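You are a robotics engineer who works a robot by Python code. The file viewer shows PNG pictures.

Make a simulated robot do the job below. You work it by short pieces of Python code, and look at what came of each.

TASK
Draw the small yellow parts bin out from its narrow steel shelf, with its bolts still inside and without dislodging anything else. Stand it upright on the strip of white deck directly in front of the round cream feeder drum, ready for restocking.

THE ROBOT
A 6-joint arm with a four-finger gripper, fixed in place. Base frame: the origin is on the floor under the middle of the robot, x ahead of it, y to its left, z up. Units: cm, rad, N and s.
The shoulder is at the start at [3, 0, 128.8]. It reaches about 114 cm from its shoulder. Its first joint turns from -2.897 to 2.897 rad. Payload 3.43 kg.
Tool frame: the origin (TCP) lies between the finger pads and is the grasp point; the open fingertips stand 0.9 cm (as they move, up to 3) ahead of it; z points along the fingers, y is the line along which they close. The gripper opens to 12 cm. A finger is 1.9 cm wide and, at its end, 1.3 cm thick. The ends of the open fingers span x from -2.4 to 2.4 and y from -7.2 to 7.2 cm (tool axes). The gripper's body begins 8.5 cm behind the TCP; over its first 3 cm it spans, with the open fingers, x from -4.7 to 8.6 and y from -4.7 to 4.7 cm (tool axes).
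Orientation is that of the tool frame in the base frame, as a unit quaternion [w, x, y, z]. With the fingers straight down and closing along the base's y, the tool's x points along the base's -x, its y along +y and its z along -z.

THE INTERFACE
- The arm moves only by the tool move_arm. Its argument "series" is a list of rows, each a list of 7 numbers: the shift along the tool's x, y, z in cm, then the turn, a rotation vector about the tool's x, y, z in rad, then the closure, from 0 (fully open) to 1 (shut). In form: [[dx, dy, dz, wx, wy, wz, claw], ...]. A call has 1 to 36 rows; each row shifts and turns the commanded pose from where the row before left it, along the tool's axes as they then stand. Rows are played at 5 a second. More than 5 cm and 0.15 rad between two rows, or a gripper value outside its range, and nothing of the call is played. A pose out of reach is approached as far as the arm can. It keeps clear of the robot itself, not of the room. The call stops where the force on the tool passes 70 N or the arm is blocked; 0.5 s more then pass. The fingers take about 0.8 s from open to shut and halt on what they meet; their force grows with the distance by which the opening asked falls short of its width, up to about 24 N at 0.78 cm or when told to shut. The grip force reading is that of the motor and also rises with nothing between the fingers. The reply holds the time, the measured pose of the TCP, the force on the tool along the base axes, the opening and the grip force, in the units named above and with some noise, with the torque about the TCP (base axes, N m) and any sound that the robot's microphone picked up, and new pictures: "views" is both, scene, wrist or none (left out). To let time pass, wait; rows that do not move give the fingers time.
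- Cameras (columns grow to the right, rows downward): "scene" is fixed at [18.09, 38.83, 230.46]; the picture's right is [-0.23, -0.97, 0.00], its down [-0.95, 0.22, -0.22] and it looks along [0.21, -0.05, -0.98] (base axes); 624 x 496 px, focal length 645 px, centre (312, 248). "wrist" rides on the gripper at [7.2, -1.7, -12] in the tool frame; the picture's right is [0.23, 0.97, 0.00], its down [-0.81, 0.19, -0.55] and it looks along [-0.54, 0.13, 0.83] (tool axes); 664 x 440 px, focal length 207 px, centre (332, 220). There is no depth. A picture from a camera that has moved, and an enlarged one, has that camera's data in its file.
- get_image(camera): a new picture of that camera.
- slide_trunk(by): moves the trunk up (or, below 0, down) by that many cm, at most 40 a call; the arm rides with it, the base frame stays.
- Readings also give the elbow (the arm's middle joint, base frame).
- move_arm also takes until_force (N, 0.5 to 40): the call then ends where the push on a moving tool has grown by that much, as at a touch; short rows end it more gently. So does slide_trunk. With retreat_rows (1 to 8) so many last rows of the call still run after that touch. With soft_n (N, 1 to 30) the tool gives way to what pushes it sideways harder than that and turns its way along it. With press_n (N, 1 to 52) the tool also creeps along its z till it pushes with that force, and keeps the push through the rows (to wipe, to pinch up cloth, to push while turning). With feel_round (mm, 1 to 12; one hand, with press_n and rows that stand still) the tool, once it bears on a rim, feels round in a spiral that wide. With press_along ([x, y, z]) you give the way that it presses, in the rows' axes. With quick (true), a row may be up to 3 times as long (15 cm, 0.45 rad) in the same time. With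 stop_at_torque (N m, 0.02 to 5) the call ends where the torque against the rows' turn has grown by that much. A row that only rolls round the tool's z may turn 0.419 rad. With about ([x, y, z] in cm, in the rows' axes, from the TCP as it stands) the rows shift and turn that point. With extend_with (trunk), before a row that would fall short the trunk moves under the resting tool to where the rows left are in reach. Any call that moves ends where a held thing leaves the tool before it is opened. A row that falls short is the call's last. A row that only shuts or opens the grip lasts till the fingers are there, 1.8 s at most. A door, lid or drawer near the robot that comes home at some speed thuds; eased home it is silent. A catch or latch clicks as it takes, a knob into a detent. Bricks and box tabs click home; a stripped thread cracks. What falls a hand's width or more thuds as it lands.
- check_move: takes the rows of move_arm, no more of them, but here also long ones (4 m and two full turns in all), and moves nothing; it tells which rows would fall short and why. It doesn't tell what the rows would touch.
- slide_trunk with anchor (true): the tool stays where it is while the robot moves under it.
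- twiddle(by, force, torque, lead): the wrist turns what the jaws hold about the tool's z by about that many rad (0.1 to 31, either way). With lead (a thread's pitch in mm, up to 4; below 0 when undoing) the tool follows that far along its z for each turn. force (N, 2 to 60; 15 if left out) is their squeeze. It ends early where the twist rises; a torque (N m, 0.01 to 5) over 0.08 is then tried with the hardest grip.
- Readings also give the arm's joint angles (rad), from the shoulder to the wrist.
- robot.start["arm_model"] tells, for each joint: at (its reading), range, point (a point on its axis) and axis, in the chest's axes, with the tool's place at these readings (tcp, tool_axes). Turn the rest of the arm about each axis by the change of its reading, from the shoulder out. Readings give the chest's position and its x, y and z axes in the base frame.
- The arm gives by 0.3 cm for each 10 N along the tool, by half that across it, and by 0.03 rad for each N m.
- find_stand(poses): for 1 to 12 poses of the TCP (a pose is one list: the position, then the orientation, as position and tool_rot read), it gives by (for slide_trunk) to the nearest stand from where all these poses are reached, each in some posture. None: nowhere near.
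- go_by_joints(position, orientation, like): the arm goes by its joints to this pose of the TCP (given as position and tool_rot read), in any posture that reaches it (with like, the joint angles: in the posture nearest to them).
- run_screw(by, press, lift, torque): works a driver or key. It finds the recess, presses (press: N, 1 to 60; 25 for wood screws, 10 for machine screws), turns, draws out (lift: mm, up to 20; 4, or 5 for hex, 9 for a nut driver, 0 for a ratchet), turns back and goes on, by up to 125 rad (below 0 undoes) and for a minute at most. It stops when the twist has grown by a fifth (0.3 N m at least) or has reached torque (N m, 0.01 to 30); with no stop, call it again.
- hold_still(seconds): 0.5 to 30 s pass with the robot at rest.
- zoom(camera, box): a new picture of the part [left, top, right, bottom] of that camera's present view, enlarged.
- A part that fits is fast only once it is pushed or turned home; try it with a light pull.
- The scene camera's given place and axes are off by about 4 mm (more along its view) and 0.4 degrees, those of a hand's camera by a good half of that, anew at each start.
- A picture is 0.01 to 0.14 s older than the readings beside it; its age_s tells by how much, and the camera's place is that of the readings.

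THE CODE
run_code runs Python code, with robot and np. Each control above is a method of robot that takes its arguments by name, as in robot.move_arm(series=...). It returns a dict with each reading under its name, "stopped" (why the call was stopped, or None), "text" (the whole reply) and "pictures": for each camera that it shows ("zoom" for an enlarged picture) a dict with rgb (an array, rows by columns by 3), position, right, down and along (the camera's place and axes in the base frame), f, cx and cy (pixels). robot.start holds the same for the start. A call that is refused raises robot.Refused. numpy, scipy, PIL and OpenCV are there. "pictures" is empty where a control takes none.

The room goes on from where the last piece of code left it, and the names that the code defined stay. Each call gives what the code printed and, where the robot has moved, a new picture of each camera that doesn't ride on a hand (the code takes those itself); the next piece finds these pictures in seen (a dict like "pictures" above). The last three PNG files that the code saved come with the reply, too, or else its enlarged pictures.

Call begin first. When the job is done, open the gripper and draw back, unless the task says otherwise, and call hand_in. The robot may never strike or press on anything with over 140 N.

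Request:
begin()

```text
The code runs in /workdir/runs/start0.
clock: 0.0
position: [36.35, 29.92, 133.71]
tool_rot: [-0.001, 0.0, 1.0, -0.001]
contact_force: [-0.7, -0.3, -0.4]
ft_torque: [-0.02, 0.02, 0.03]
finger_gap: 11.95
gripper_force: 0.2
joint angles: [-0.728, -0.044, 0.0, 1.894, 0.0, 1.571, 0.728]
elbow: [1.75, -1.34, 170.14]
trunk travel left (down, up): [-27.5, 26.5]
chest position: [0.25, 0.11, 128.73]
chest axes: [[1.0, 0.0, -0.0015], [0.0, 1.0, -0.0016], [0.0015, 0.0016, 1.0]]
at 0 s; pictures: scene
```

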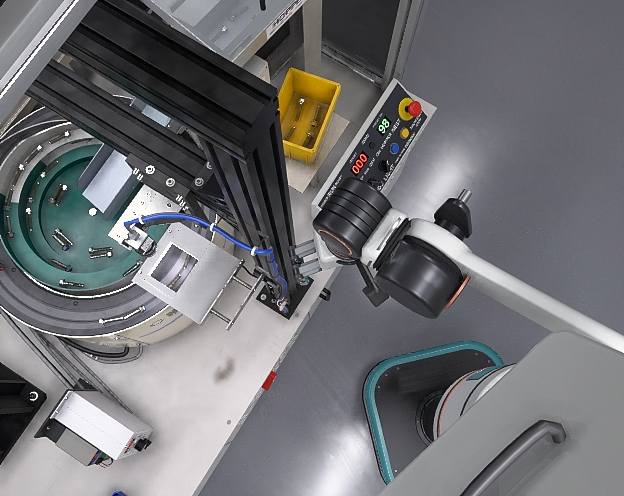

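```python
print(robot.start.keys())
for k,v in robot.start.items():
    if k!='pictures': print(k, v)
from PIL import Image
r=robot.get_image(camera='wrist')
p=r['pictures']['wrist']; print({k:v for k,v in p.items() if k!='rgb'})
Image.fromarray(p['rgb']).resize((1328,880),Image.LANCZOS).save('w.png')
z=robot.zoom(camera='scene',box=[230,40,430,220]); Image.fromarray(z['pictures']['zoom']['rgb']).save('z1.png')
print({k:v for k,v in z['pictures']['zoom'].items() if k!='rgb'}, z['pictures']['zoom']['rgb'].shape)
s=robot.get_image(camera='scene')['pictures']['scene']
Image.fromarray(s['rgb']).resize((1248,992),Image.LANCZOS).save('s.png')
print({k:v for k,v in s.items() if k!='rgb'})
```

```text
dict_keys(['stopped', 'text', 'clock', 'position', 'tool_rot', 'contact_force', 'ft_torque', 'finger_gap', 'gripper_force', 'joint angles', 'elbow', 'trunk travel left (down, up)', 'chest position', 'chest axes', 'pictures', 'arm_model'])
stopped None
text clock: 0.0
position: [36.35, 29.92, 133.71]
tool_rot: [-0.001, 0.0, 1.0, -0.001]
contact_force: [-0.7, -0.3, -0.4]
ft_torque: [-0.02, 0.02, 0.03]
finger_gap: 11.95
gripper_force: 0.2
joint angles: [-0.728, -0.044, 0.0, 1.894, 0.0, 1.571, 0.728]
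elbow: [1.75, -1.34, 170.14]
trunk travel left (down, up): [-27.5, 26.5]
chest position: [0.25, 0.11, 128.73]
chest axes: [[1.0, 0.0, -0.0015], [0.0, 1.0, -0.0016], [0.0015, 0.0016, 1.0]]
clock 0.0
position [36.35, 29.92, 133.71]
tool_rot [-0.001, 0.0, 1.0, -0.001]
contact_force [-0.7, -0.3, -0.4]
ft_torque [-0.02, 0.02, 0.03]
finger_gap 11.95
gripper_force 0.2
joint angles [-0.728, -0.044, 0.0, 1.894, 0.0, 1.571, 0.728]
elbow [1.75, -1.34, 170.14]
trunk travel left (down, up) [-27.5, 26.5]
chest position [0.25, 0.11, 128.73]
chest axes [[1.0, 0.0, -0.0015], [0.0, 1.0, -0.0016], [0.0015, 0.0016, 1.0]]
arm_model {'at': [-0.72867, -0.04433, 0.0, 1.89333, 0.00017, 1.56992, 0.72867], 'range': [[-2.86234, 2.86234], [-0.90757, 1.46608], [0.0, 0.0], [0.48869, 2.9147], [-2.86234, 2.86234], [-2.00713, 2.00713], [-3.00197, 3.00197]], 'point': [[2.83, -0.18, -17.42], [2.81, -0.21, 0.08], [2.38, -0.6, 12.54], [1.37, -1.5, 41.63], [28.56, 22.77, 29.54], [36.02, 29.43, 29.56], [36.04, 29.44, 23.06]], 'axis': [[0.0015, 0.0016, -1.0], [0.0, 0.0, 0.0], [0.0, 0.0, 0.0], [0.0, 0.0, 0.0], [0.7461, 0.6659, 0.0022], [-0.6659, 0.7461, 0.0003], [0.002, 0.0022, -1.0]], 'slides': [False, False, False, False, False, False, False], 'tcp': [36.07, 29.48, 5.26], 'tool_axes': [[-1.0, 0.0, -0.002], [0.0, 1.0, 0.0022], [0.002, 0.0022, -1.0]]}
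{'position': array([ 29.3 ,  28.27, 145.73]), 'right': array([-2.309e-01,  9.729e-01, -9.000e-04]), 'down': array([0.8109, 0.193 , 0.5524]), 'along': array([ 0.5376,  0.1268, -0.8336]), 'f': 207.2, 'cx': 332.0, 'cy': 220.0, 'age_s': 0.035}
{'position': array([ 18.09,  38.83, 230.46]), 'right': array([-0.2257, -0.9742,  0.    ]), 'down': array([-0.9508,  0.2203, -0.2181]), 'along': array([ 0.2124, -0.0492, -0.9759]), 'f': 1777.5, 'cx': 262.4, 'cy': 573.2, 'age_s': 0.016} (496, 624, 3)
{'position': array([ 18.09,  38.83, 230.46]), 'right': array([-0.2257, -0.9742,  0.    ]), 'down': array([-0.9508,  0.2203, -0.2181]), 'along': array([ 0.2124, -0.0492, -0.9759]), 'f': 645.1, 'cx': 312.0, 'cy': 248.0, 'age_s': 0.016}
at 0 s; pictures: w.png, z1.png, s.png
```

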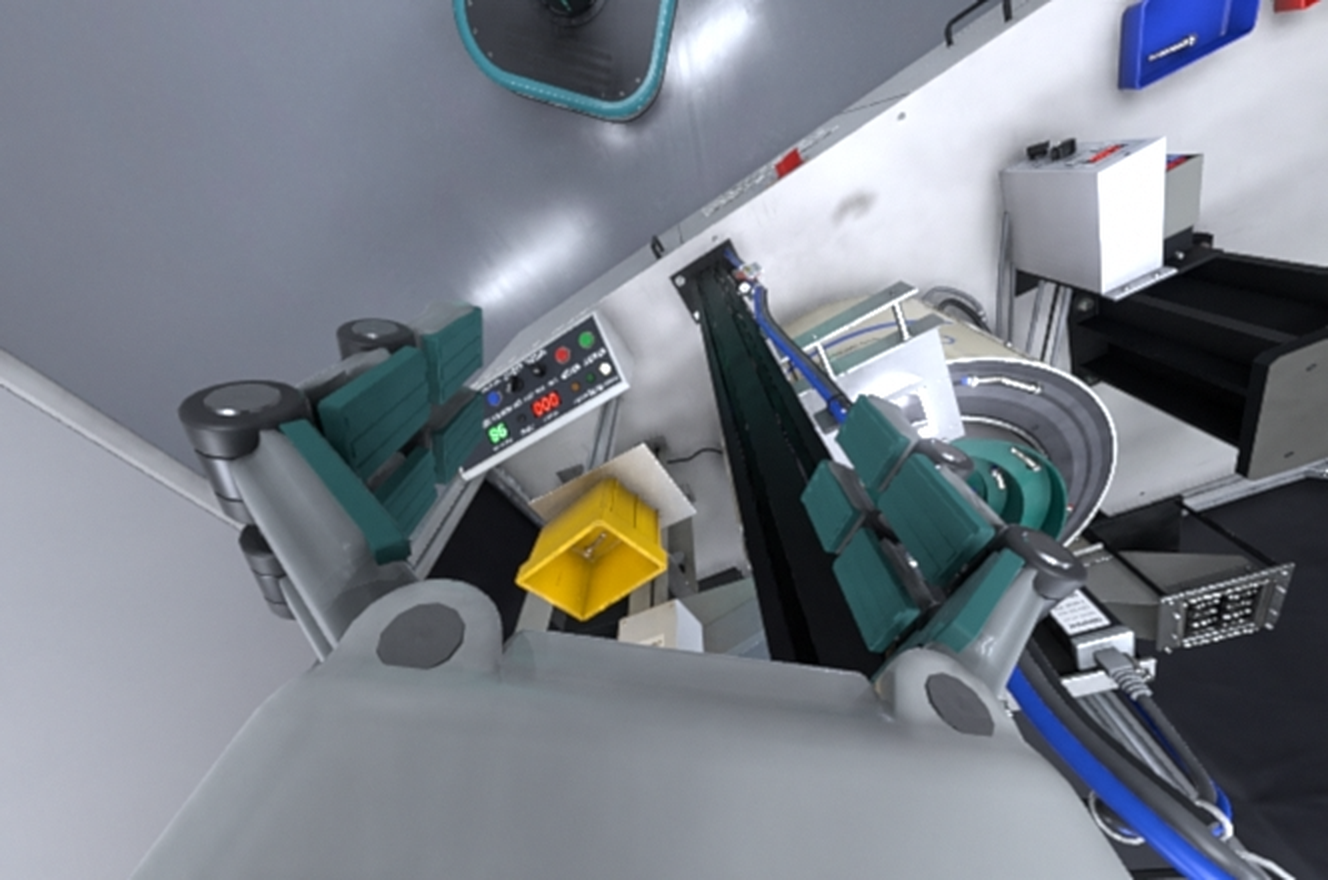

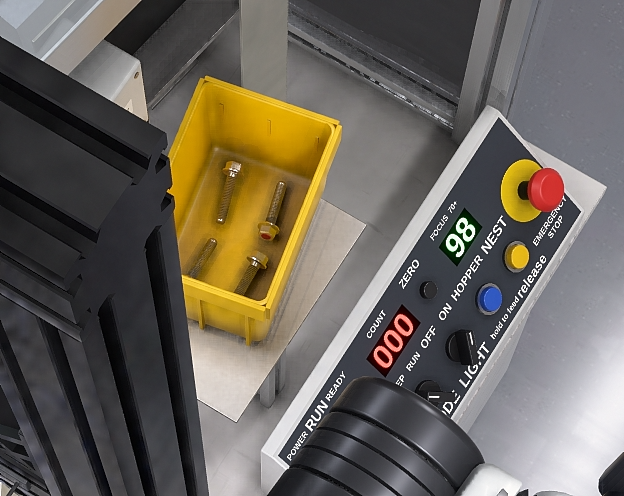

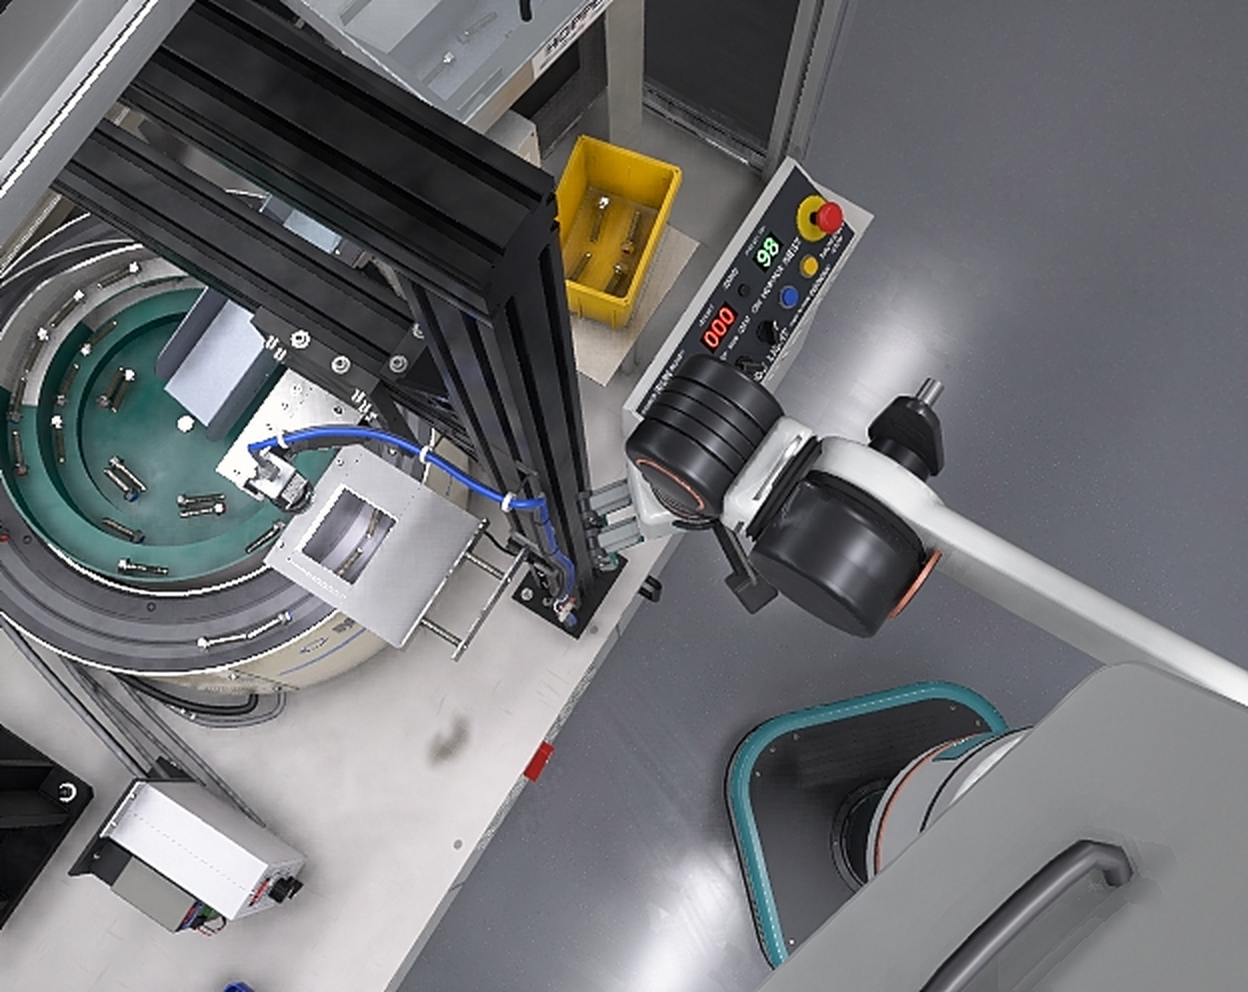

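```python
def cam(p): return {k:(np.array(v) if k!='rgb' else v) for k,v in p.items()}
def ray(c,u,v):
    d=np.array(c['along'])+np.array(c['right'])*(u-c['cx'])/c['f']+np.array(c['down'])*(v-c['cy'])/c['f']
    return np.array(c['position'],float), d/np.linalg.norm(d)
def tri(*obs):
    A=np.zeros((3,3));b=np.zeros(3);rs=[]
    for c,u,v in obs:
        o,d=ray(c,u,v);M=np.eye(3)-np.outer(d,d);A+=M;b+=M@o;rs.append((o,M))
    X=np.linalg.solve(A,b)
    return X.round(2),[round(float(np.linalg.norm(M@(X-o))),2) for o,M in rs]
def onz(c,u,v,z):
    o,d=ray(c,u,v);return (o+d*(z-o[2])/d[2]).round(2)
def proj(c,X):
    d=np.array(X)-c['position'];z=d@c['along']
    return np.array([c['cx']+c['f']*(d@c['right'])/z,c['cy']+c['f']*(d@c['down'])/z])
W0=p;Z1=z['pictures']['zoom'];S0=s
for n,a,b in [('bin farR',(342,123),(517,581)),('bin farL',(205,77),(583,619)),('bin nearR',(270,315),(603,520)),
  ('shelf c1',(366,224),(530,503)),('shelf c2',(237,421),(643,444)),('panel tl',(499,107),(462,476)),('panel bl',(262,452),(630,388))]:
    print(n,tri((Z1,*a),(W0,b[0]/2,b[1]/2)))
for n,a,b in [('post base',(578,638),(731,239)),('post base2',(628,560),(671,277)),('stain',(450,740),(853,205)),('screw',(458,845),(901,116)),('red',(540,762),(789,163)),('plate',(402,648),(940,330))]:
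    print(n,tri((S0,a[0]/2,a[1]/2),(W0,b[0]/2,b[1]/2)))
Image.fromarray(robot.zoom(camera='wrist',box=[220,140,400,340])['pictures']['zoom']['rgb']).save('z1.png')
Image.fromarray(robot.zoom(camera='scene',box=[60,250,340,496])['pictures']['zoom']['rgb']).save('z2.png')
Image.fromarray(robot.zoom(camera='scene',box=[200,0,420,130])['pictures']['zoom']['rgb']).save('z3.png')
```

```text
bin farR (array([ 74.57,  20.22, 113.12]), [0.33, 0.33])
bin farL (array([ 80.07,  29.03, 113.44]), [0.33, 0.33])
bin nearR (array([ 61.02,  28.75, 114.22]), [0.44, 0.44])
shelf c1 (array([ 70.54,  18.97, 103.73]), [0.41, 0.41])
shelf c2 (array([ 56.98,  31.96, 104.78]), [0.26, 0.26])
panel tl (array([88.28,  0.79, 81.36]), [0.38, 0.38])
panel bl (array([59.74, 29.49, 85.62]), [0.33, 0.33])
post base (array([36.04, 40.35, 75.85]), [0.04, 0.04])
post base2 (array([43.28, 32.53, 78.27]), [0.2, 0.2])
stain (array([27.72, 58.1 , 71.69]), [0.21, 0.21])
screw (array([15.7 , 59.82, 70.63]), [0.05, 0.05])
red (array([23.64, 49.  , 59.37]), [0.38, 0.38])
plate (array([ 35.55,  56.56, 107.36]), [0.34, 0.34])
at 0 s; pictures: z1.png, z2.png, z3.png
```

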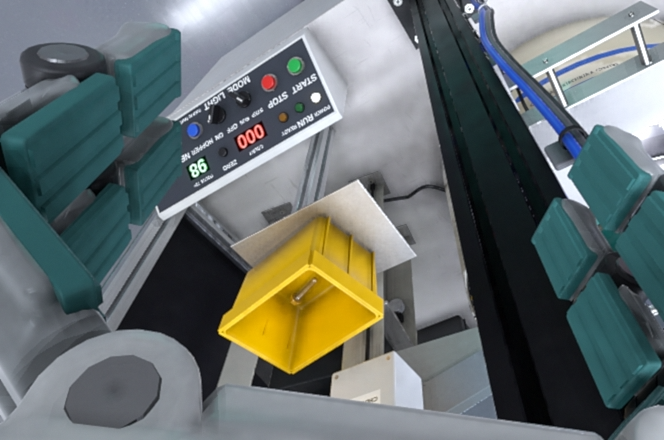

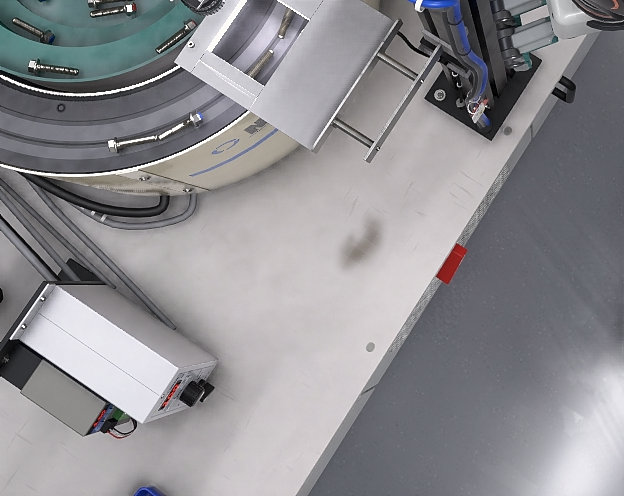

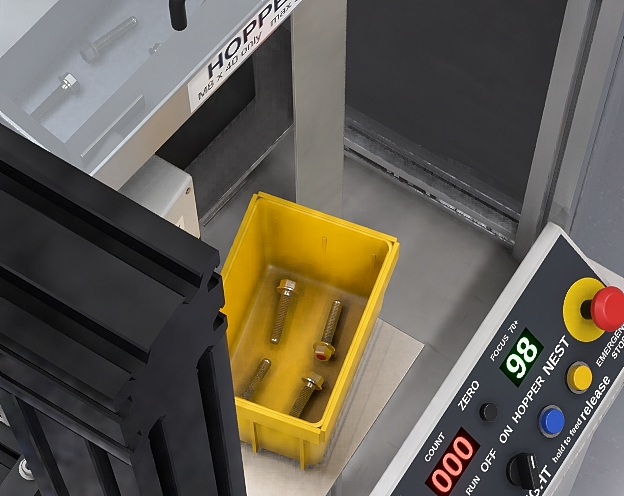

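```python
from scipy.spatial.transform import Rotation as Rot
def q2R(q): return Rot.from_quat([q[1],q[2],q[3],q[0]]).as_matrix()
def R2q(R):
    q=Rot.from_matrix(R).as_quat(); return [float(q[3]),float(q[0]),float(q[1]),float(q[2])]
last=robot.start
CL=0.0
def pose(): return np.array(last['position'],float),q2R(last['tool_rot'])
def rows_to(P0,R0,P1,R1,step,rstep,claw,ease=False):
    rv=Rot.from_matrix(R0.T@R1).as_rotvec()
    n=int(max(1,np.ceil(np.linalg.norm(P1-P0)/step),np.ceil(np.linalg.norm(rv)/rstep)))
    if ease:
        n=int(np.ceil(n*1.5))+1
        ts=[(lambda t:t*t*(3-2*t))(i/n) for i in range(n+1)]
    else: ts=[i/n for i in range(n+1)]
    rows=[]
    for a,b in zip(ts[:-1],ts[1:]):
        Ra=R0@Rot.from_rotvec(rv*a).as_matrix()
        rows.append([*map(float,Ra.T@((P1-P0)*(b-a))),*map(float,rv*(b-a)),claw])
    return rows
def show(r):
    print('t',r['clock'],'pos',r['position'],'q',r['tool_rot'],'F',r['contact_force'],'T',r['ft_torque'],'gap',r['finger_gap'],'gf',r['gripper_force'],'stop',r['stopped'])
    print('   joints',r['joint angles'],'elbow',r['elbow'],'trunk',r['trunk travel left (down, up)'])
    extra=[l for l in r['text'].split('\n') if not any(l.startswith(k) for k in ['clock','position','tool_rot','contact_force','ft_torque','finger_gap','gripper_force','joint angles','elbow','trunk travel','chest'])]
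    if extra: print('   ',extra)
def go(P=None,R=None,step=3,rstep=0.1,ease=False,check=True,**kw):
    global last
    P0,R0=pose()
    P1=P0 if P is None else np.array(P,float); R1=R0 if R is None else R
    rows=rows_to(P0,R0,P1,R1,step,rstep,CL,ease)
    for i in range(0,len(rows),36):
        last=robot.move_arm(series=rows[i:i+36],**kw)
        if last['stopped']: break
    show(last); return last
def chk(P,R=None):
    P0,R0=pose(); R1=R0 if R is None else R
    rows=rows_to(P0,R0,np.array(P,float),R1,8,0.25,CL)
    print(robot.check_move(series=rows)['text'])
def wpic(name,scale=2):
    c=robot.get_image(camera='wrist')['pictures']['wrist']
    Image.fromarray(c['rgb']).resize((664*scale,440*scale),Image.LANCZOS).save(name); return c
def spic(name,scale=2):
    c=robot.get_image(camera='scene')['pictures']['scene']
    Image.fromarray(c['rgb']).resize((624*scale,496*scale),Image.LANCZOS).save(name); return c
def zpic(cam,box,name,scale=1):
    c=robot.zoom(camera=cam,box=box)['pictures']['zoom']
    im=Image.fromarray(c['rgb']); im.resize((im.width*scale,im.height*scale),Image.LANCZOS).save(name); return c
def Rdown(yaw):  # yaw: base direction (deg) of tool -x
    return Rot.from_euler('z',yaw,degrees=True).as_matrix()@np.array([[-1,0,0],[0,1,0],[0,0,-1.]])
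chk([38,5,134],Rdown(30))
go([36,20,134],Rdown(0))
go([38,5,134],Rdown(30))
W1=wpic('w.png'); S1=spic('s.png')
```

```text
every row is in reach
t 2.0 pos [35.82, 19.81, 134.05] q [-0.001, 0.0, 1.0, -0.001] F [-0.3, -0.2, -0.5] T [-0.02, -0.03, -0.02] gap 11.95 gf 0.0 stop None
   joints [-0.539, -0.209, 0.0, 1.861, 0.0, 1.571, 0.539] elbow [-4.4, -4.52, 169.57] trunk [-27.5, 26.5]
    ["joints allow a turn about the tool's z of: [2.443, -3.491]"]
t 4.2 pos [38.08, 4.87, 133.9] q [0.002, -0.259, 0.966, 0.004] F [-0.2, -0.4, -0.7] T [-0.02, -0.01, 0.03] gap 11.95 gf 0.1 stop None
   joints [-0.131, -0.288, 0.0, 1.843, 0.007, 1.567, -0.393] elbow [-8.55, -1.69, 168.81] trunk [-27.5, 26.5]
    ["joints allow a turn about the tool's z of: [3.316, -2.618]"]
at 4 s; pictures: scene, w.png, s.png
```

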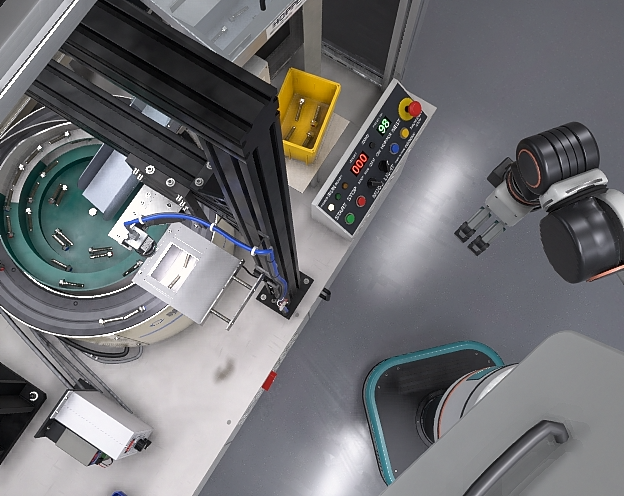

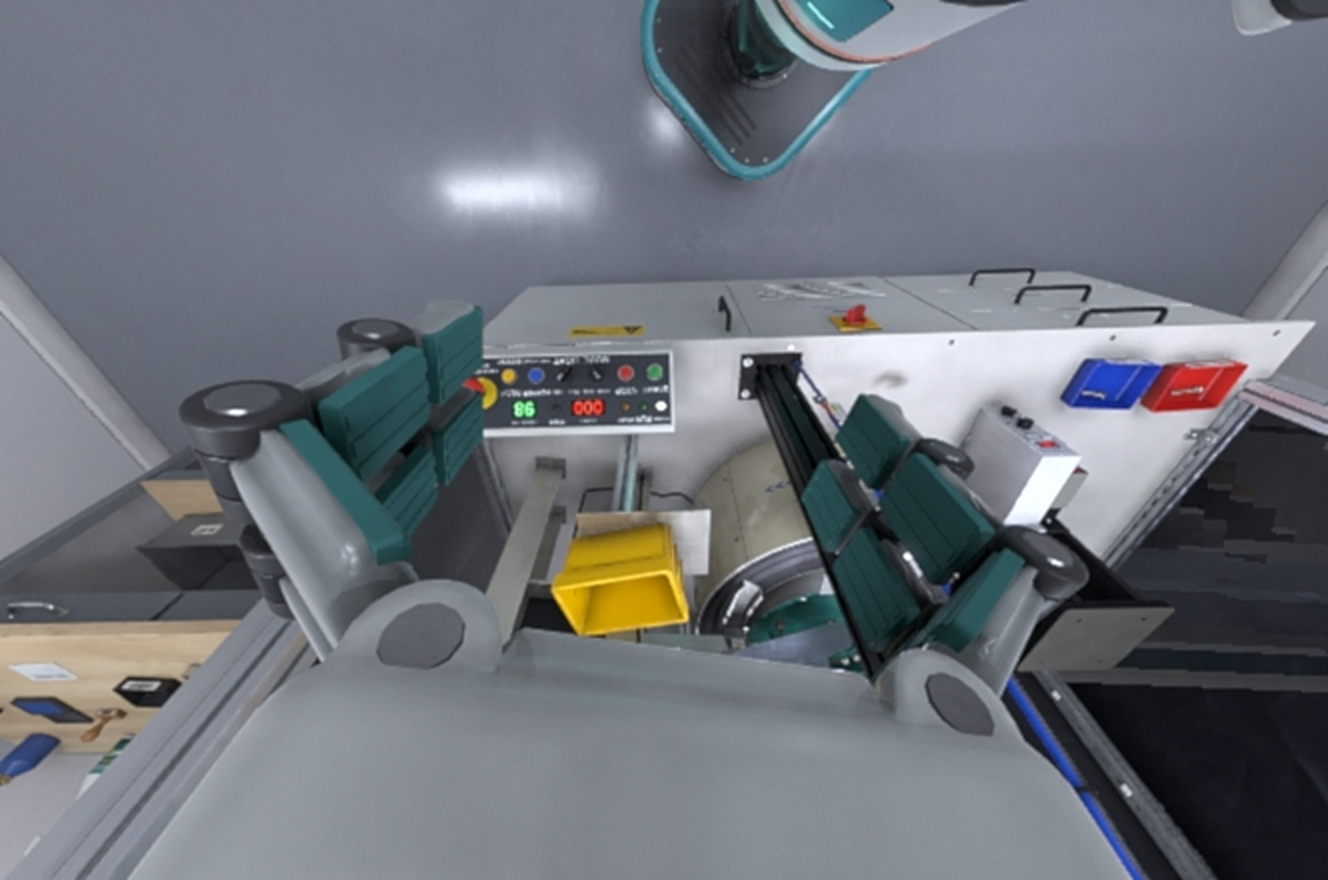

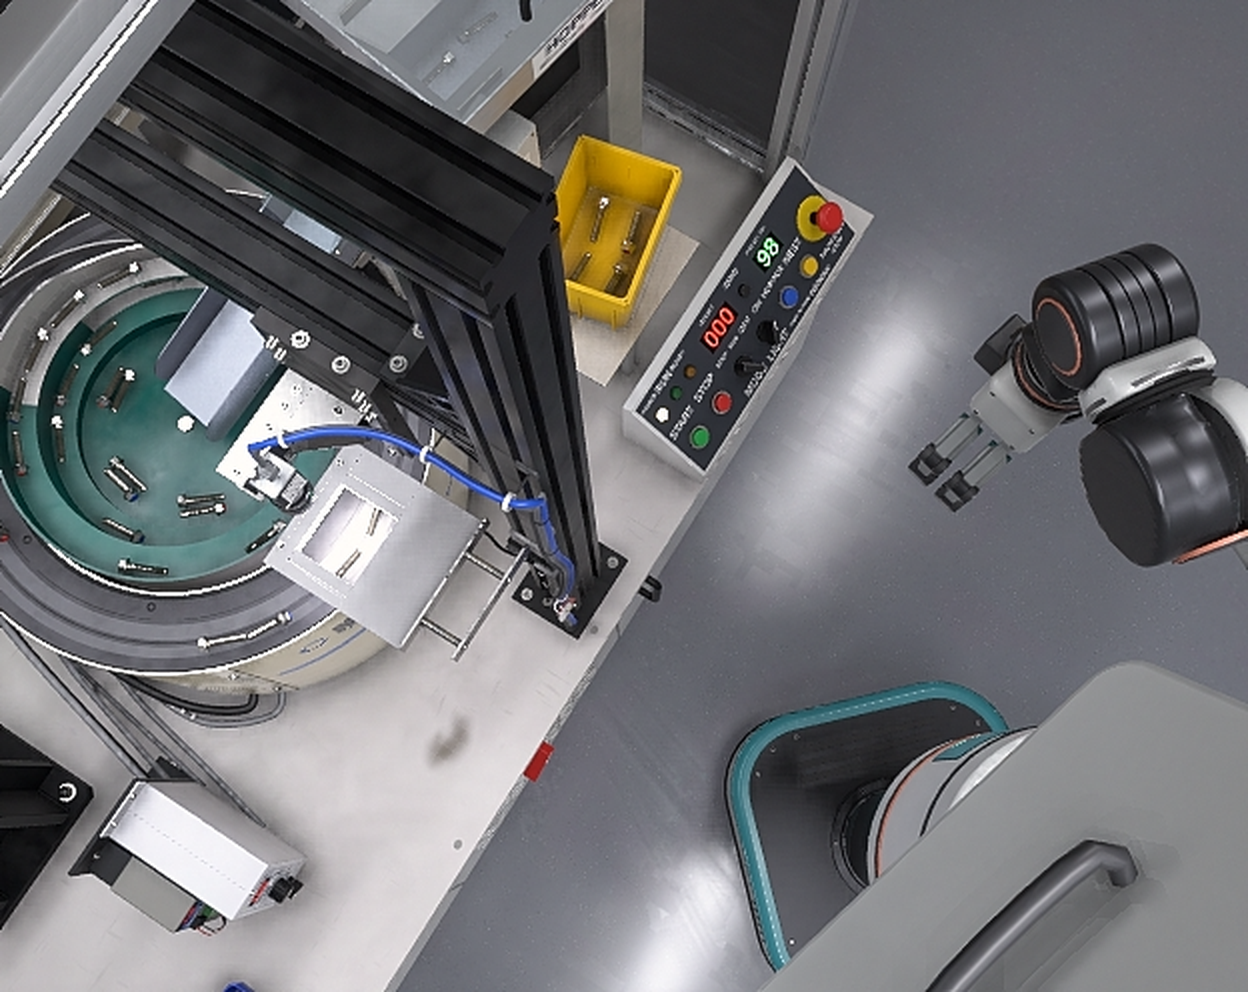

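```python
W1a=zpic('wrist',[240,200,420,330],'z1.png',2)
W1b=zpic('wrist',[220,140,460,240],'z2.png',2)
Sa=zpic('scene',[260,50,440,250],'z3.png',2)
for c in (W1a,W1b,Sa): print({k:v for k,v in c.items() if k!='rgb'})
```

```text
{'position': array([ 32.77,  -0.16, 146.02]), 'right': array([-0.6873,  0.7264,  0.0047]), 'down': array([0.6048, 0.5686, 0.5576]), 'along': array([ 0.4023,  0.3861, -0.8301]), 'f': 701.3, 'cx': 338.8, 'cy': 67.7, 'age_s': 0.03}
{'position': array([ 32.77,  -0.16, 146.02]), 'right': array([-0.6873,  0.7264,  0.0047]), 'down': array([0.6048, 0.5686, 0.5576]), 'along': array([ 0.4023,  0.3861, -0.8301]), 'f': 573.2, 'cx': 309.9, 'cy': 303.0, 'age_s': 0.03}
{'position': array([ 18.09,  38.83, 230.46]), 'right': array([-0.2257, -0.9742,  0.    ]), 'down': array([-0.9508,  0.2203, -0.2181]), 'along': array([ 0.2124, -0.0492, -0.9759]), 'f': 1599.7, 'cx': 217.8, 'cy': 491.0, 'age_s': 0.044}
at 4 s; pictures: z1.png, z2.png, z3.png
```

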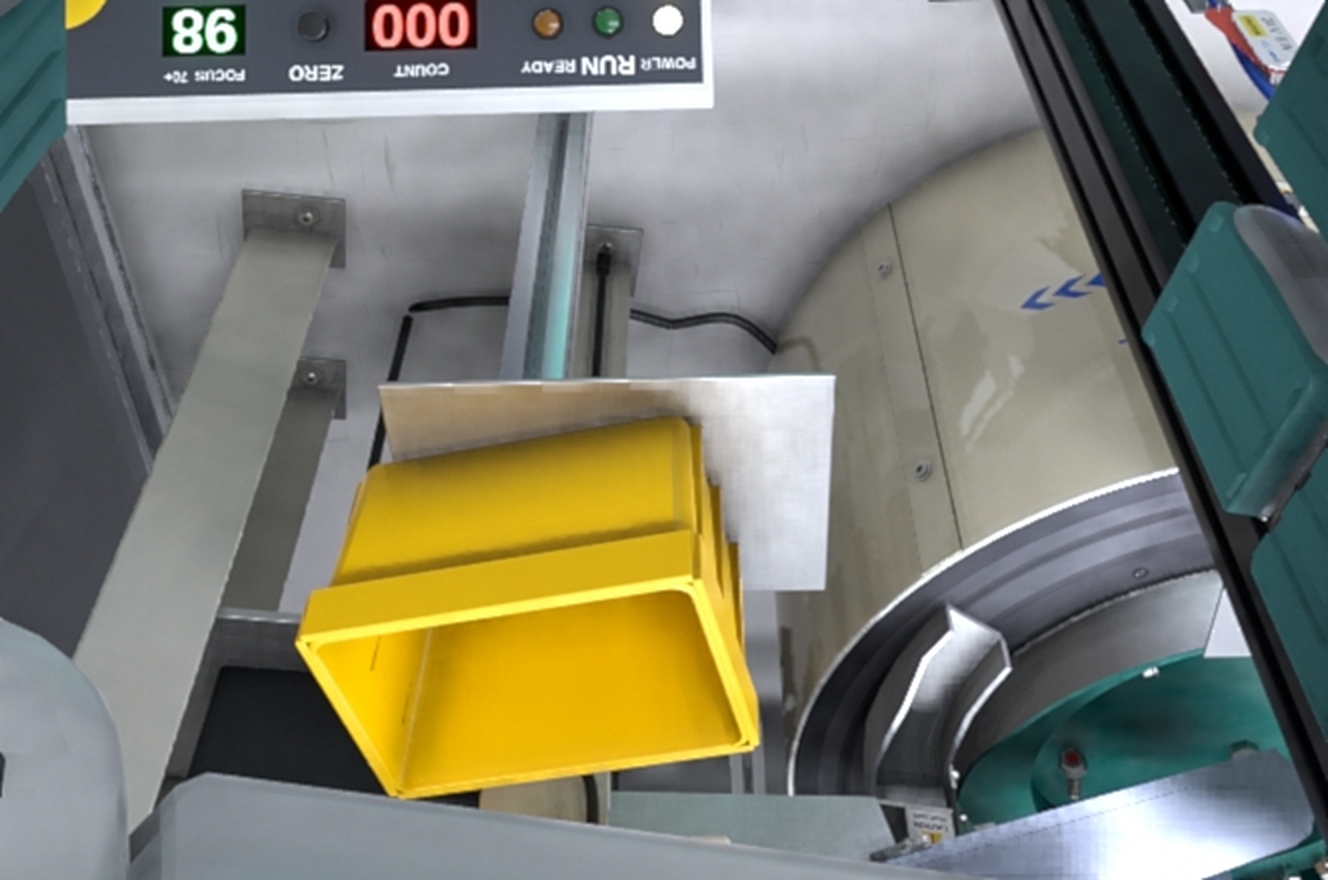

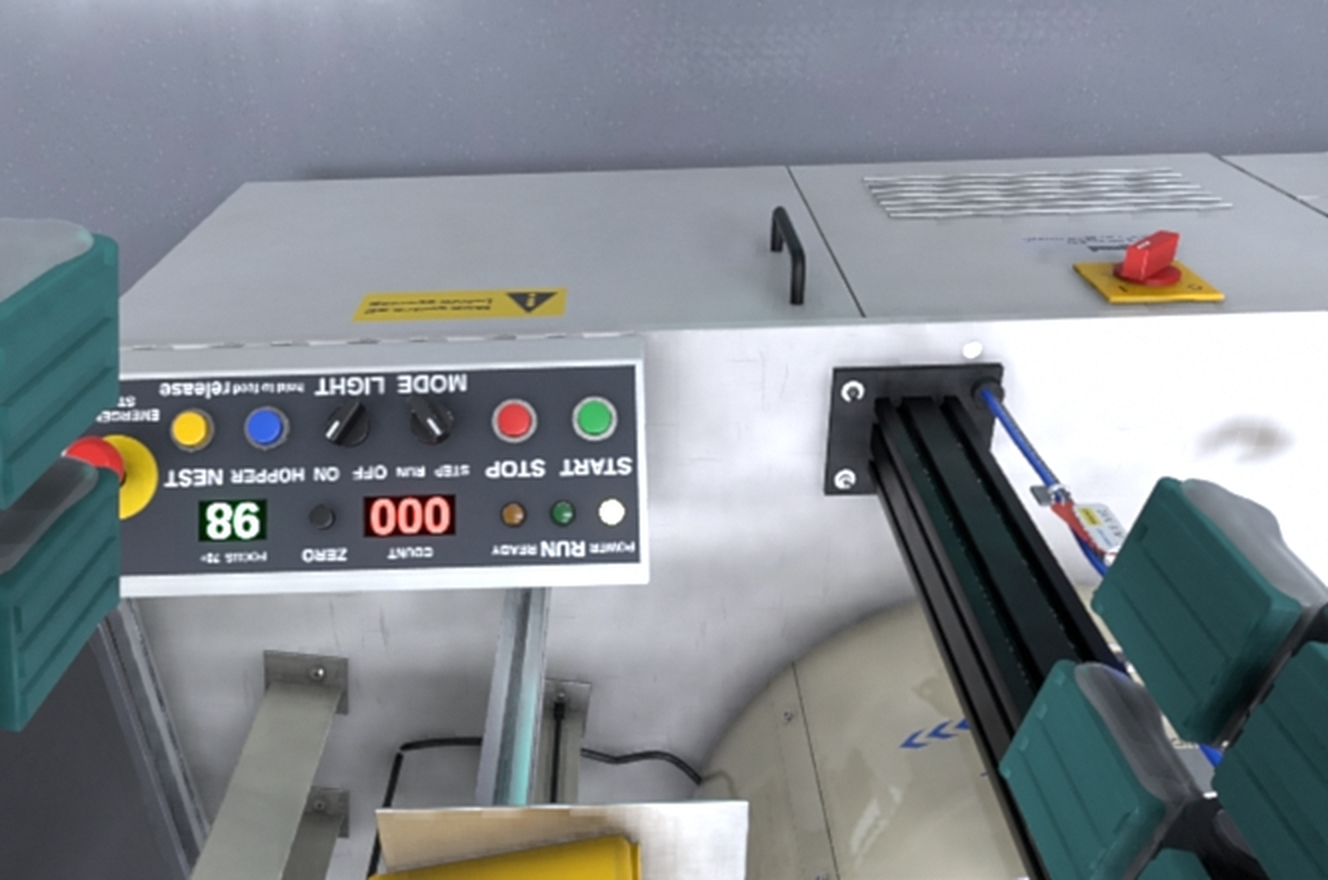

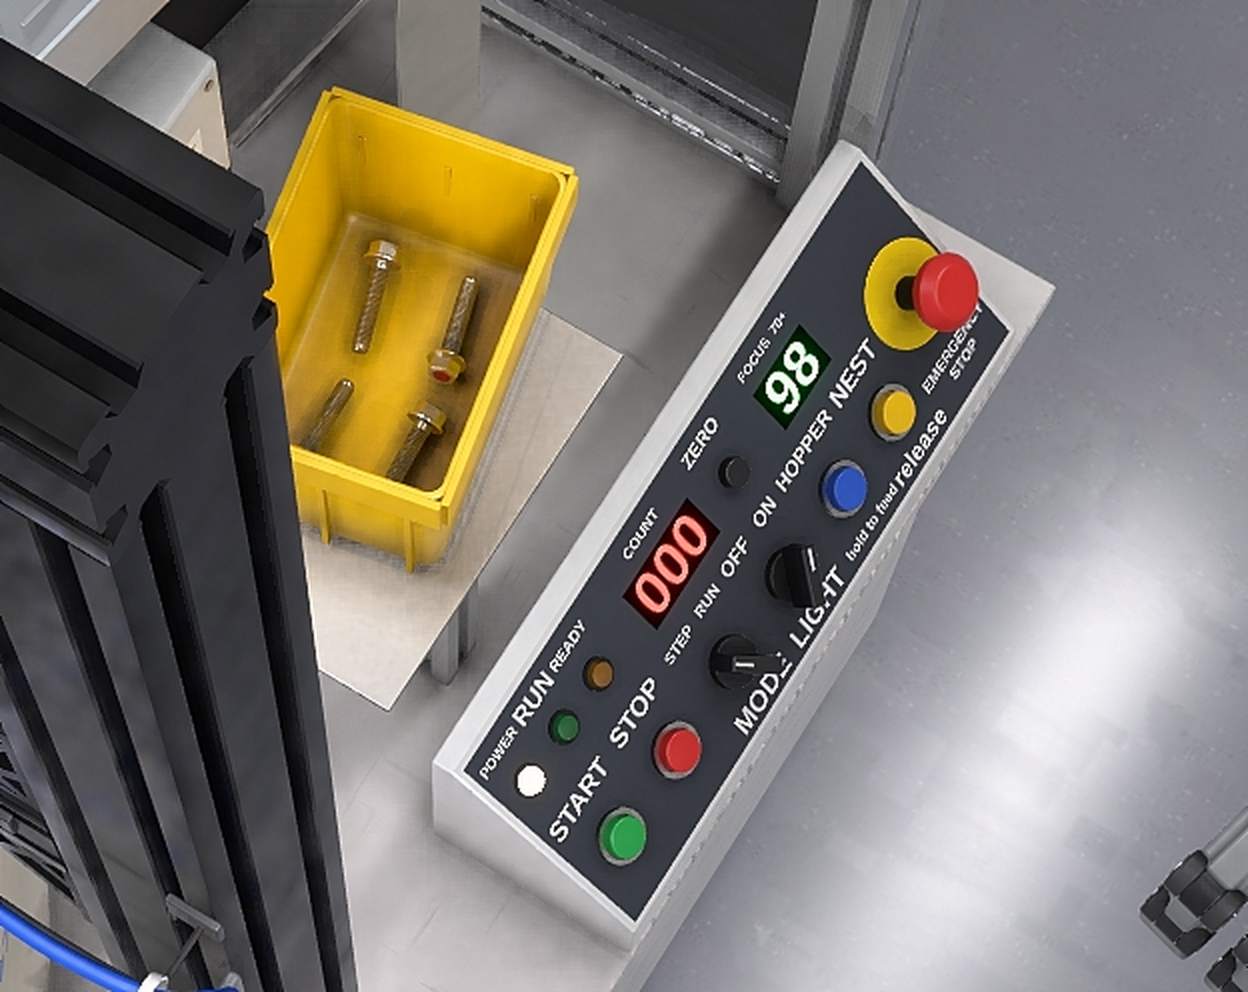

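```python
h=lambda c,u,v:(c,u/2,v/2)
pts={}
for n,obs in {
 'bin A (front,right)':[h(Sa,578,172),h(W1a,297,643),h(W0,517,581)],
 'bin B (back,right)':[h(Sa,332,88),h(W1a,396,799),h(W0,583,619)],
 'bin C (front,left)':[h(Sa,443,507),h(W1a,698,577),h(W0,603,520)],
 'bin D (back,left)':[h(W1a,759,748),h(W0,667,567)],
 'shelf FR':[h(Sa,623,355),h(W1a,380,385),h(W0,530,503)],
 'shelf FL':[h(Sa,388,710),h(W1a,835,376),h(W0,643,444)],
 'shelf BL':[h(W1a,826,589),h(W0,696,512)],
 'panel top L':[h(Sa,434,762),h(W1b,648,582)],
 'power lamp':[h(Sa,531,781),h(W1b,611,512)],
 'start':[h(Sa,622,838),h(W1b,594,417)],
 'yellow':[h(Sa,893,412),h(W1b,190,429)],
 'post bolt':[h(S1,613,563),h(W1b,852,391)],
 'deck screw':[h(S1,594,630),h(W1b,972,349)],
 'stain':[h(S1,450,740),h(W1b,1245,438)],
 'screw2':[h(S1,458,845),h(W1,951,343),h(W0,901,116)],
 }.items():
    X,e=tri(*obs);pts[n]=X;print(n,X,e)
```

```text
bin A (front,right) [ 74.48  20.27 113.34] [0.31, 0.13, 0.34]
bin B (back,right) [ 80.1   29.03 113.47] [0.33, 0.05, 0.35]
bin C (front,left) [ 61.95  28.76 113.2 ] [0.39, 0.07, 0.44]
bin D (back,left) [ 67.86  37.75 113.13] [0.04, 0.04]
shelf FR [ 70.4   18.99 103.93] [0.42, 0.06, 0.43]
shelf FL [ 57.14  31.99 104.34] [0.2, 0.05, 0.24]
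shelf BL [ 66.62  41.57 104.11] [0.04, 0.04]
panel top L [60.61 29.06 83.27] [0.05, 0.05]
power lamp [59.26 24.55 81.21] [0.0, 0.0]
start [56.5  20.44 77.19] [0.01, 0.01]
yellow [75.04  1.74 77.63] [0.07, 0.07]
post bolt [44.75 34.08 71.08] [0.03, 0.03]
deck screw [37.2  38.24 70.01] [0.0, 0.0]
stain [27.84 58.33 70.  ] [0.19, 0.19]
screw2 [15.66 59.95 70.02] [0.08, 0.07, 0.14]
at 4 s; pictures: none, as the robot has not moved
```

```python
s2=np.sqrt(.5)
def M(d,s,z): return np.array([(d-s)*s2,(d+s)*s2,z])
def toM(X): return np.array([(X[0]+X[1])*s2,(X[1]-X[0])*s2,X[2]]).round(2)
def Rp(yaw,pitch):  # fingers pitched forward (toward yaw) by pitch deg from straight down
    return Rot.from_euler('z',yaw,degrees=True).as_matrix()@Rot.from_euler('y',-pitch,degrees=True).as_matrix()@np.array([[-1,0,0],[0,1,0],[0,0,-1.]])
print(Rp(45,45)[:,2])
for n,X in pts.items(): print(n,toM(X))
chk(M(42,-26,128),Rp(35,45))
```

```text
[ 0.5         0.5        -0.70710678]
bin A (front,right) [ 67.   -38.33 113.34]
bin B (back,right) [ 77.17 -36.11 113.47]
bin C (front,left) [ 64.14 -23.47 113.2 ]
bin D (back,left) [ 74.68 -21.29 113.13]
shelf FR [ 63.21 -36.35 103.93]
shelf FL [ 63.02 -17.78 104.34]
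shelf BL [ 76.5  -17.71 104.11]
panel top L [ 63.41 -22.31  83.27]
power lamp [ 59.26 -24.54  81.21]
start [ 54.4  -25.5   77.19]
yellow [ 54.29 -51.83  77.63]
post bolt [55.74 -7.54 71.08]
deck screw [53.34  0.74 70.01]
stain [60.93 21.56 70.  ]
screw2 [53.46 31.32 70.02]
every row is in reach
at 4 s; pictures: scene
```

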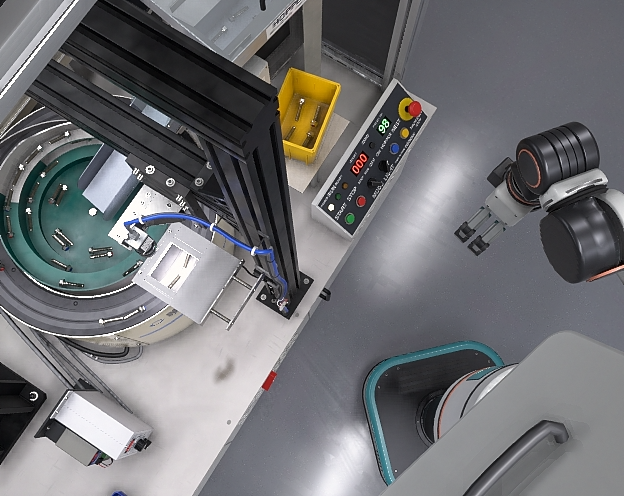

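```python
go(M(42,-28,130),Rp(35,50))
W2=wpic('w.png')
W2a=zpic('wrist',[200,100,480,320],'z1.png',2)
```

```text
t 6.5 pos [49.7, 10.05, 130.02] q [0.402, -0.274, 0.865, 0.123] F [0.5, -0.1, 0.4] T [-0.03, 0.03, -0.01] gap 11.95 gf 0.1 stop None
   joints [0.019, -0.225, 0.0, 2.229, 0.606, 0.902, -0.848] elbow [-6.38, 0.29, 169.4] trunk [-27.5, 26.5]
    ["joints allow a turn about the tool's z of: [3.84, -2.094]"]
at 6 s; pictures: scene, w.png, z1.png
```

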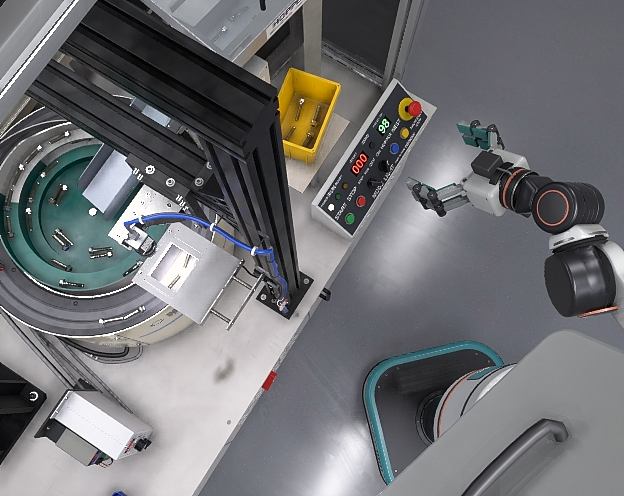

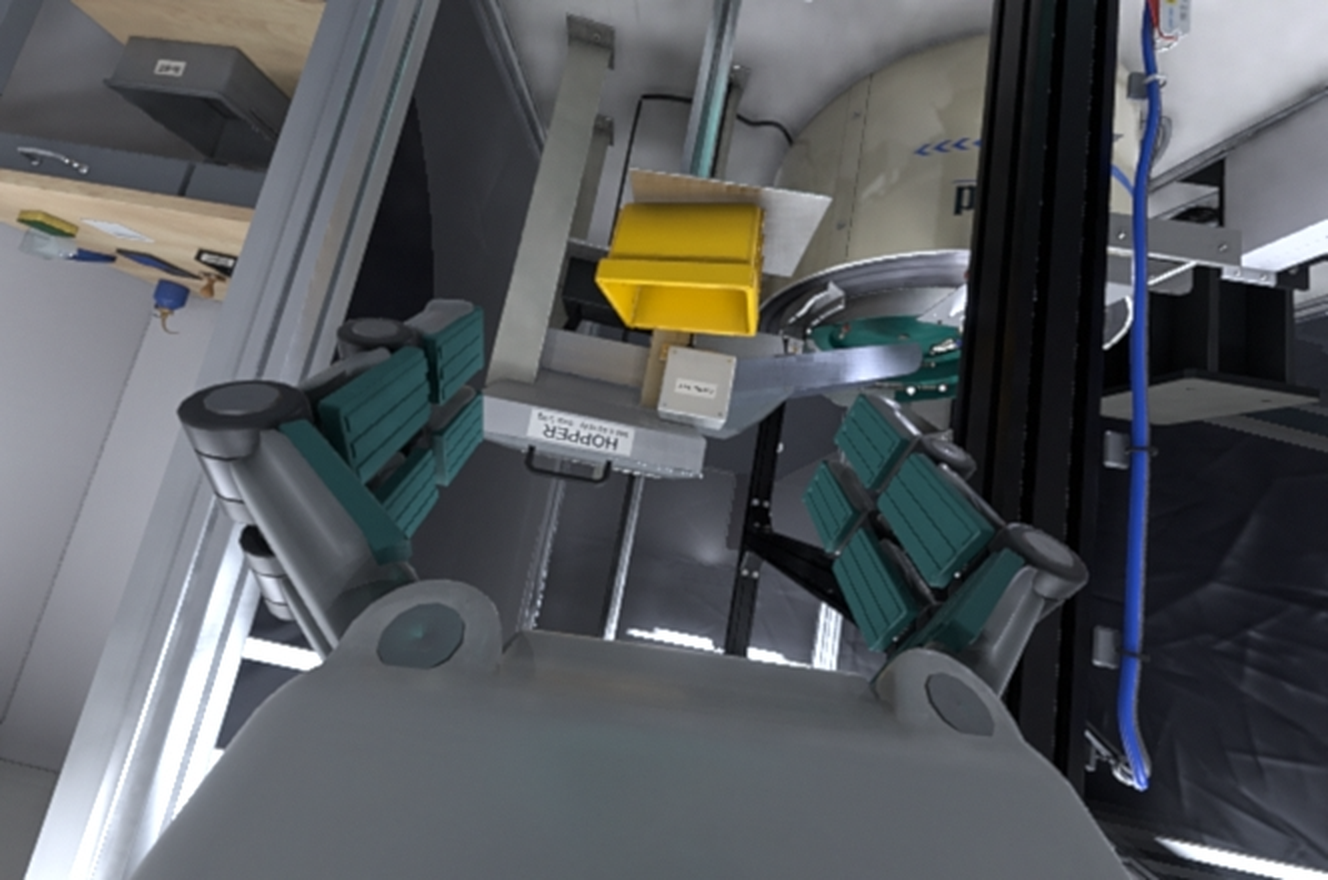

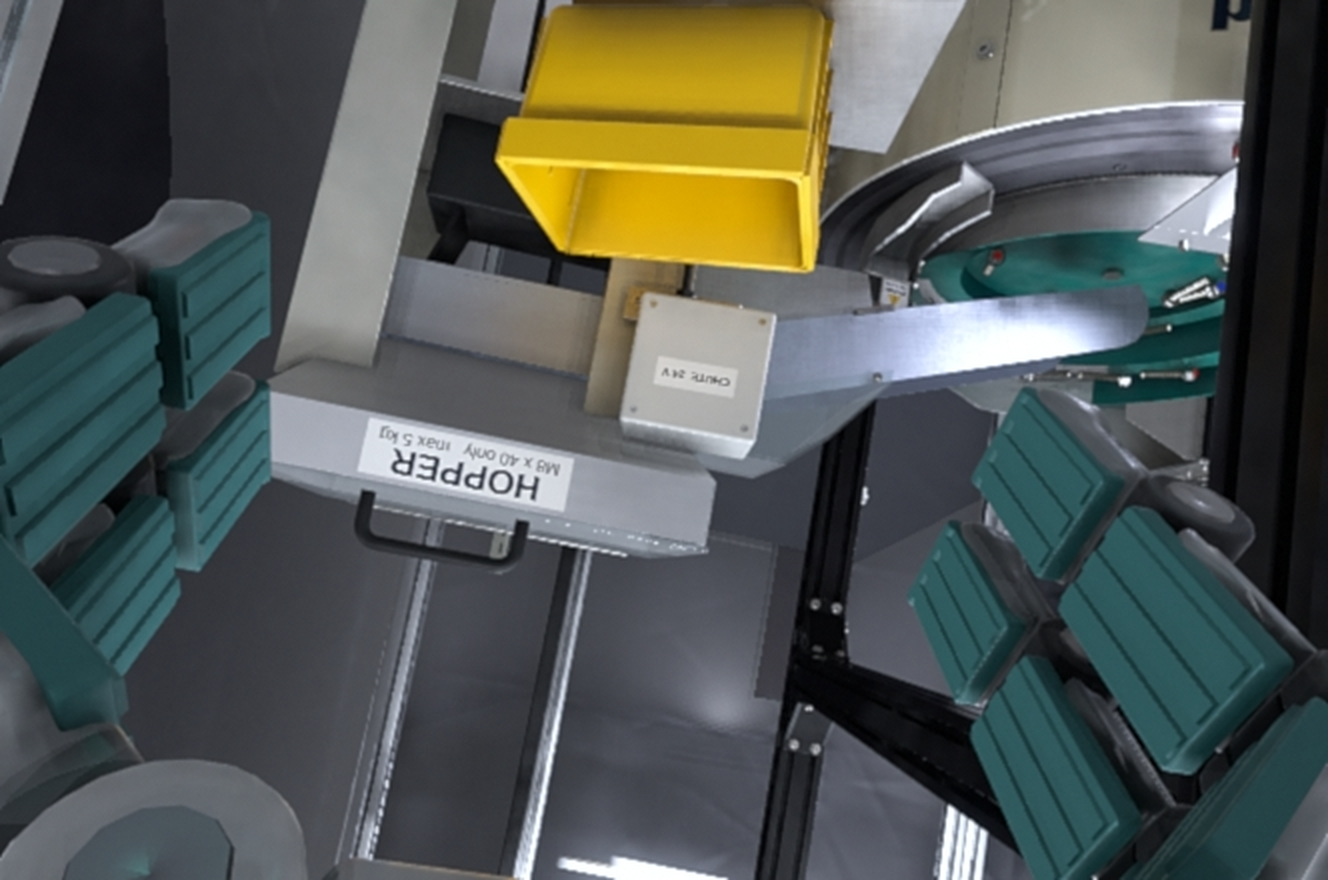

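```python
Sb=zpic('scene',[200,0,420,130],'z3.png',1)
for n,obs in {
 'box screw':[h(Sa,209,86),h(W2a,633,409)],
 'label LL':[(Sb,192,113),h(W2a,573,456)],
 'label UL':[(Sb,187,83),h(W2a,567,511)],
 'A':[h(Sa,578,172),h(W1a,297,643),h(W2a,497,158)],
 'B':[h(Sa,332,88),h(W1a,396,799),h(W2a,560,252)],
 'C':[h(Sa,443,507),h(W1a,698,577),h(W2a,809,173)],
 'D':[h(W0,667,567),h(W1a,759,748),h(W2a,814,271)],
 'A lower band':[h(W1a,312,592),h(W2a,506,119)],
 'C lower band':[h(W1a,696,531),h(W2a,808,130)],
 'rod bar end':[h(S1,457,659),h(W0,917,290)],
 'plate FL':[h(S1,402,648),h(W0,938,330)],
 }.items():
    X,e=tri(*obs);pts[n]=X;print(n,toM(X),e)
Sc=zpic('scene',[100,180,330,360],'z1.png',2)
W2b=zpic('wrist',[470,40,664,200],'z2.png',2)
```

```text
box screw [ 78.36 -30.35 121.48] [0.17, 0.17]
label LL [ 79.95 -33.65 124.79] [0.19, 0.19]
label UL [ 79.99 -33.46 128.33] [0.3, 0.3]
A [ 66.93 -38.52 113.  ] [0.19, 0.44, 0.43]
B [ 77.15 -36.35 113.11] [0.2, 0.4, 0.37]
C [ 63.94 -23.61 112.87] [0.25, 0.39, 0.46]
D [ 74.9  -21.28 112.68] [0.23, 0.3, 0.48]
A lower band [ 70.77 -39.58 108.23] [0.0, 0.0]
C lower band [ 67.67 -23.52 108.05] [0.09, 0.09]
rod bar end [ 59.72  13.17 108.75] [0.08, 0.08]
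plate FL [ 65.22  14.84 107.05] [0.37, 0.37]
at 6 s; pictures: z3.png, z1.png, z2.png
```

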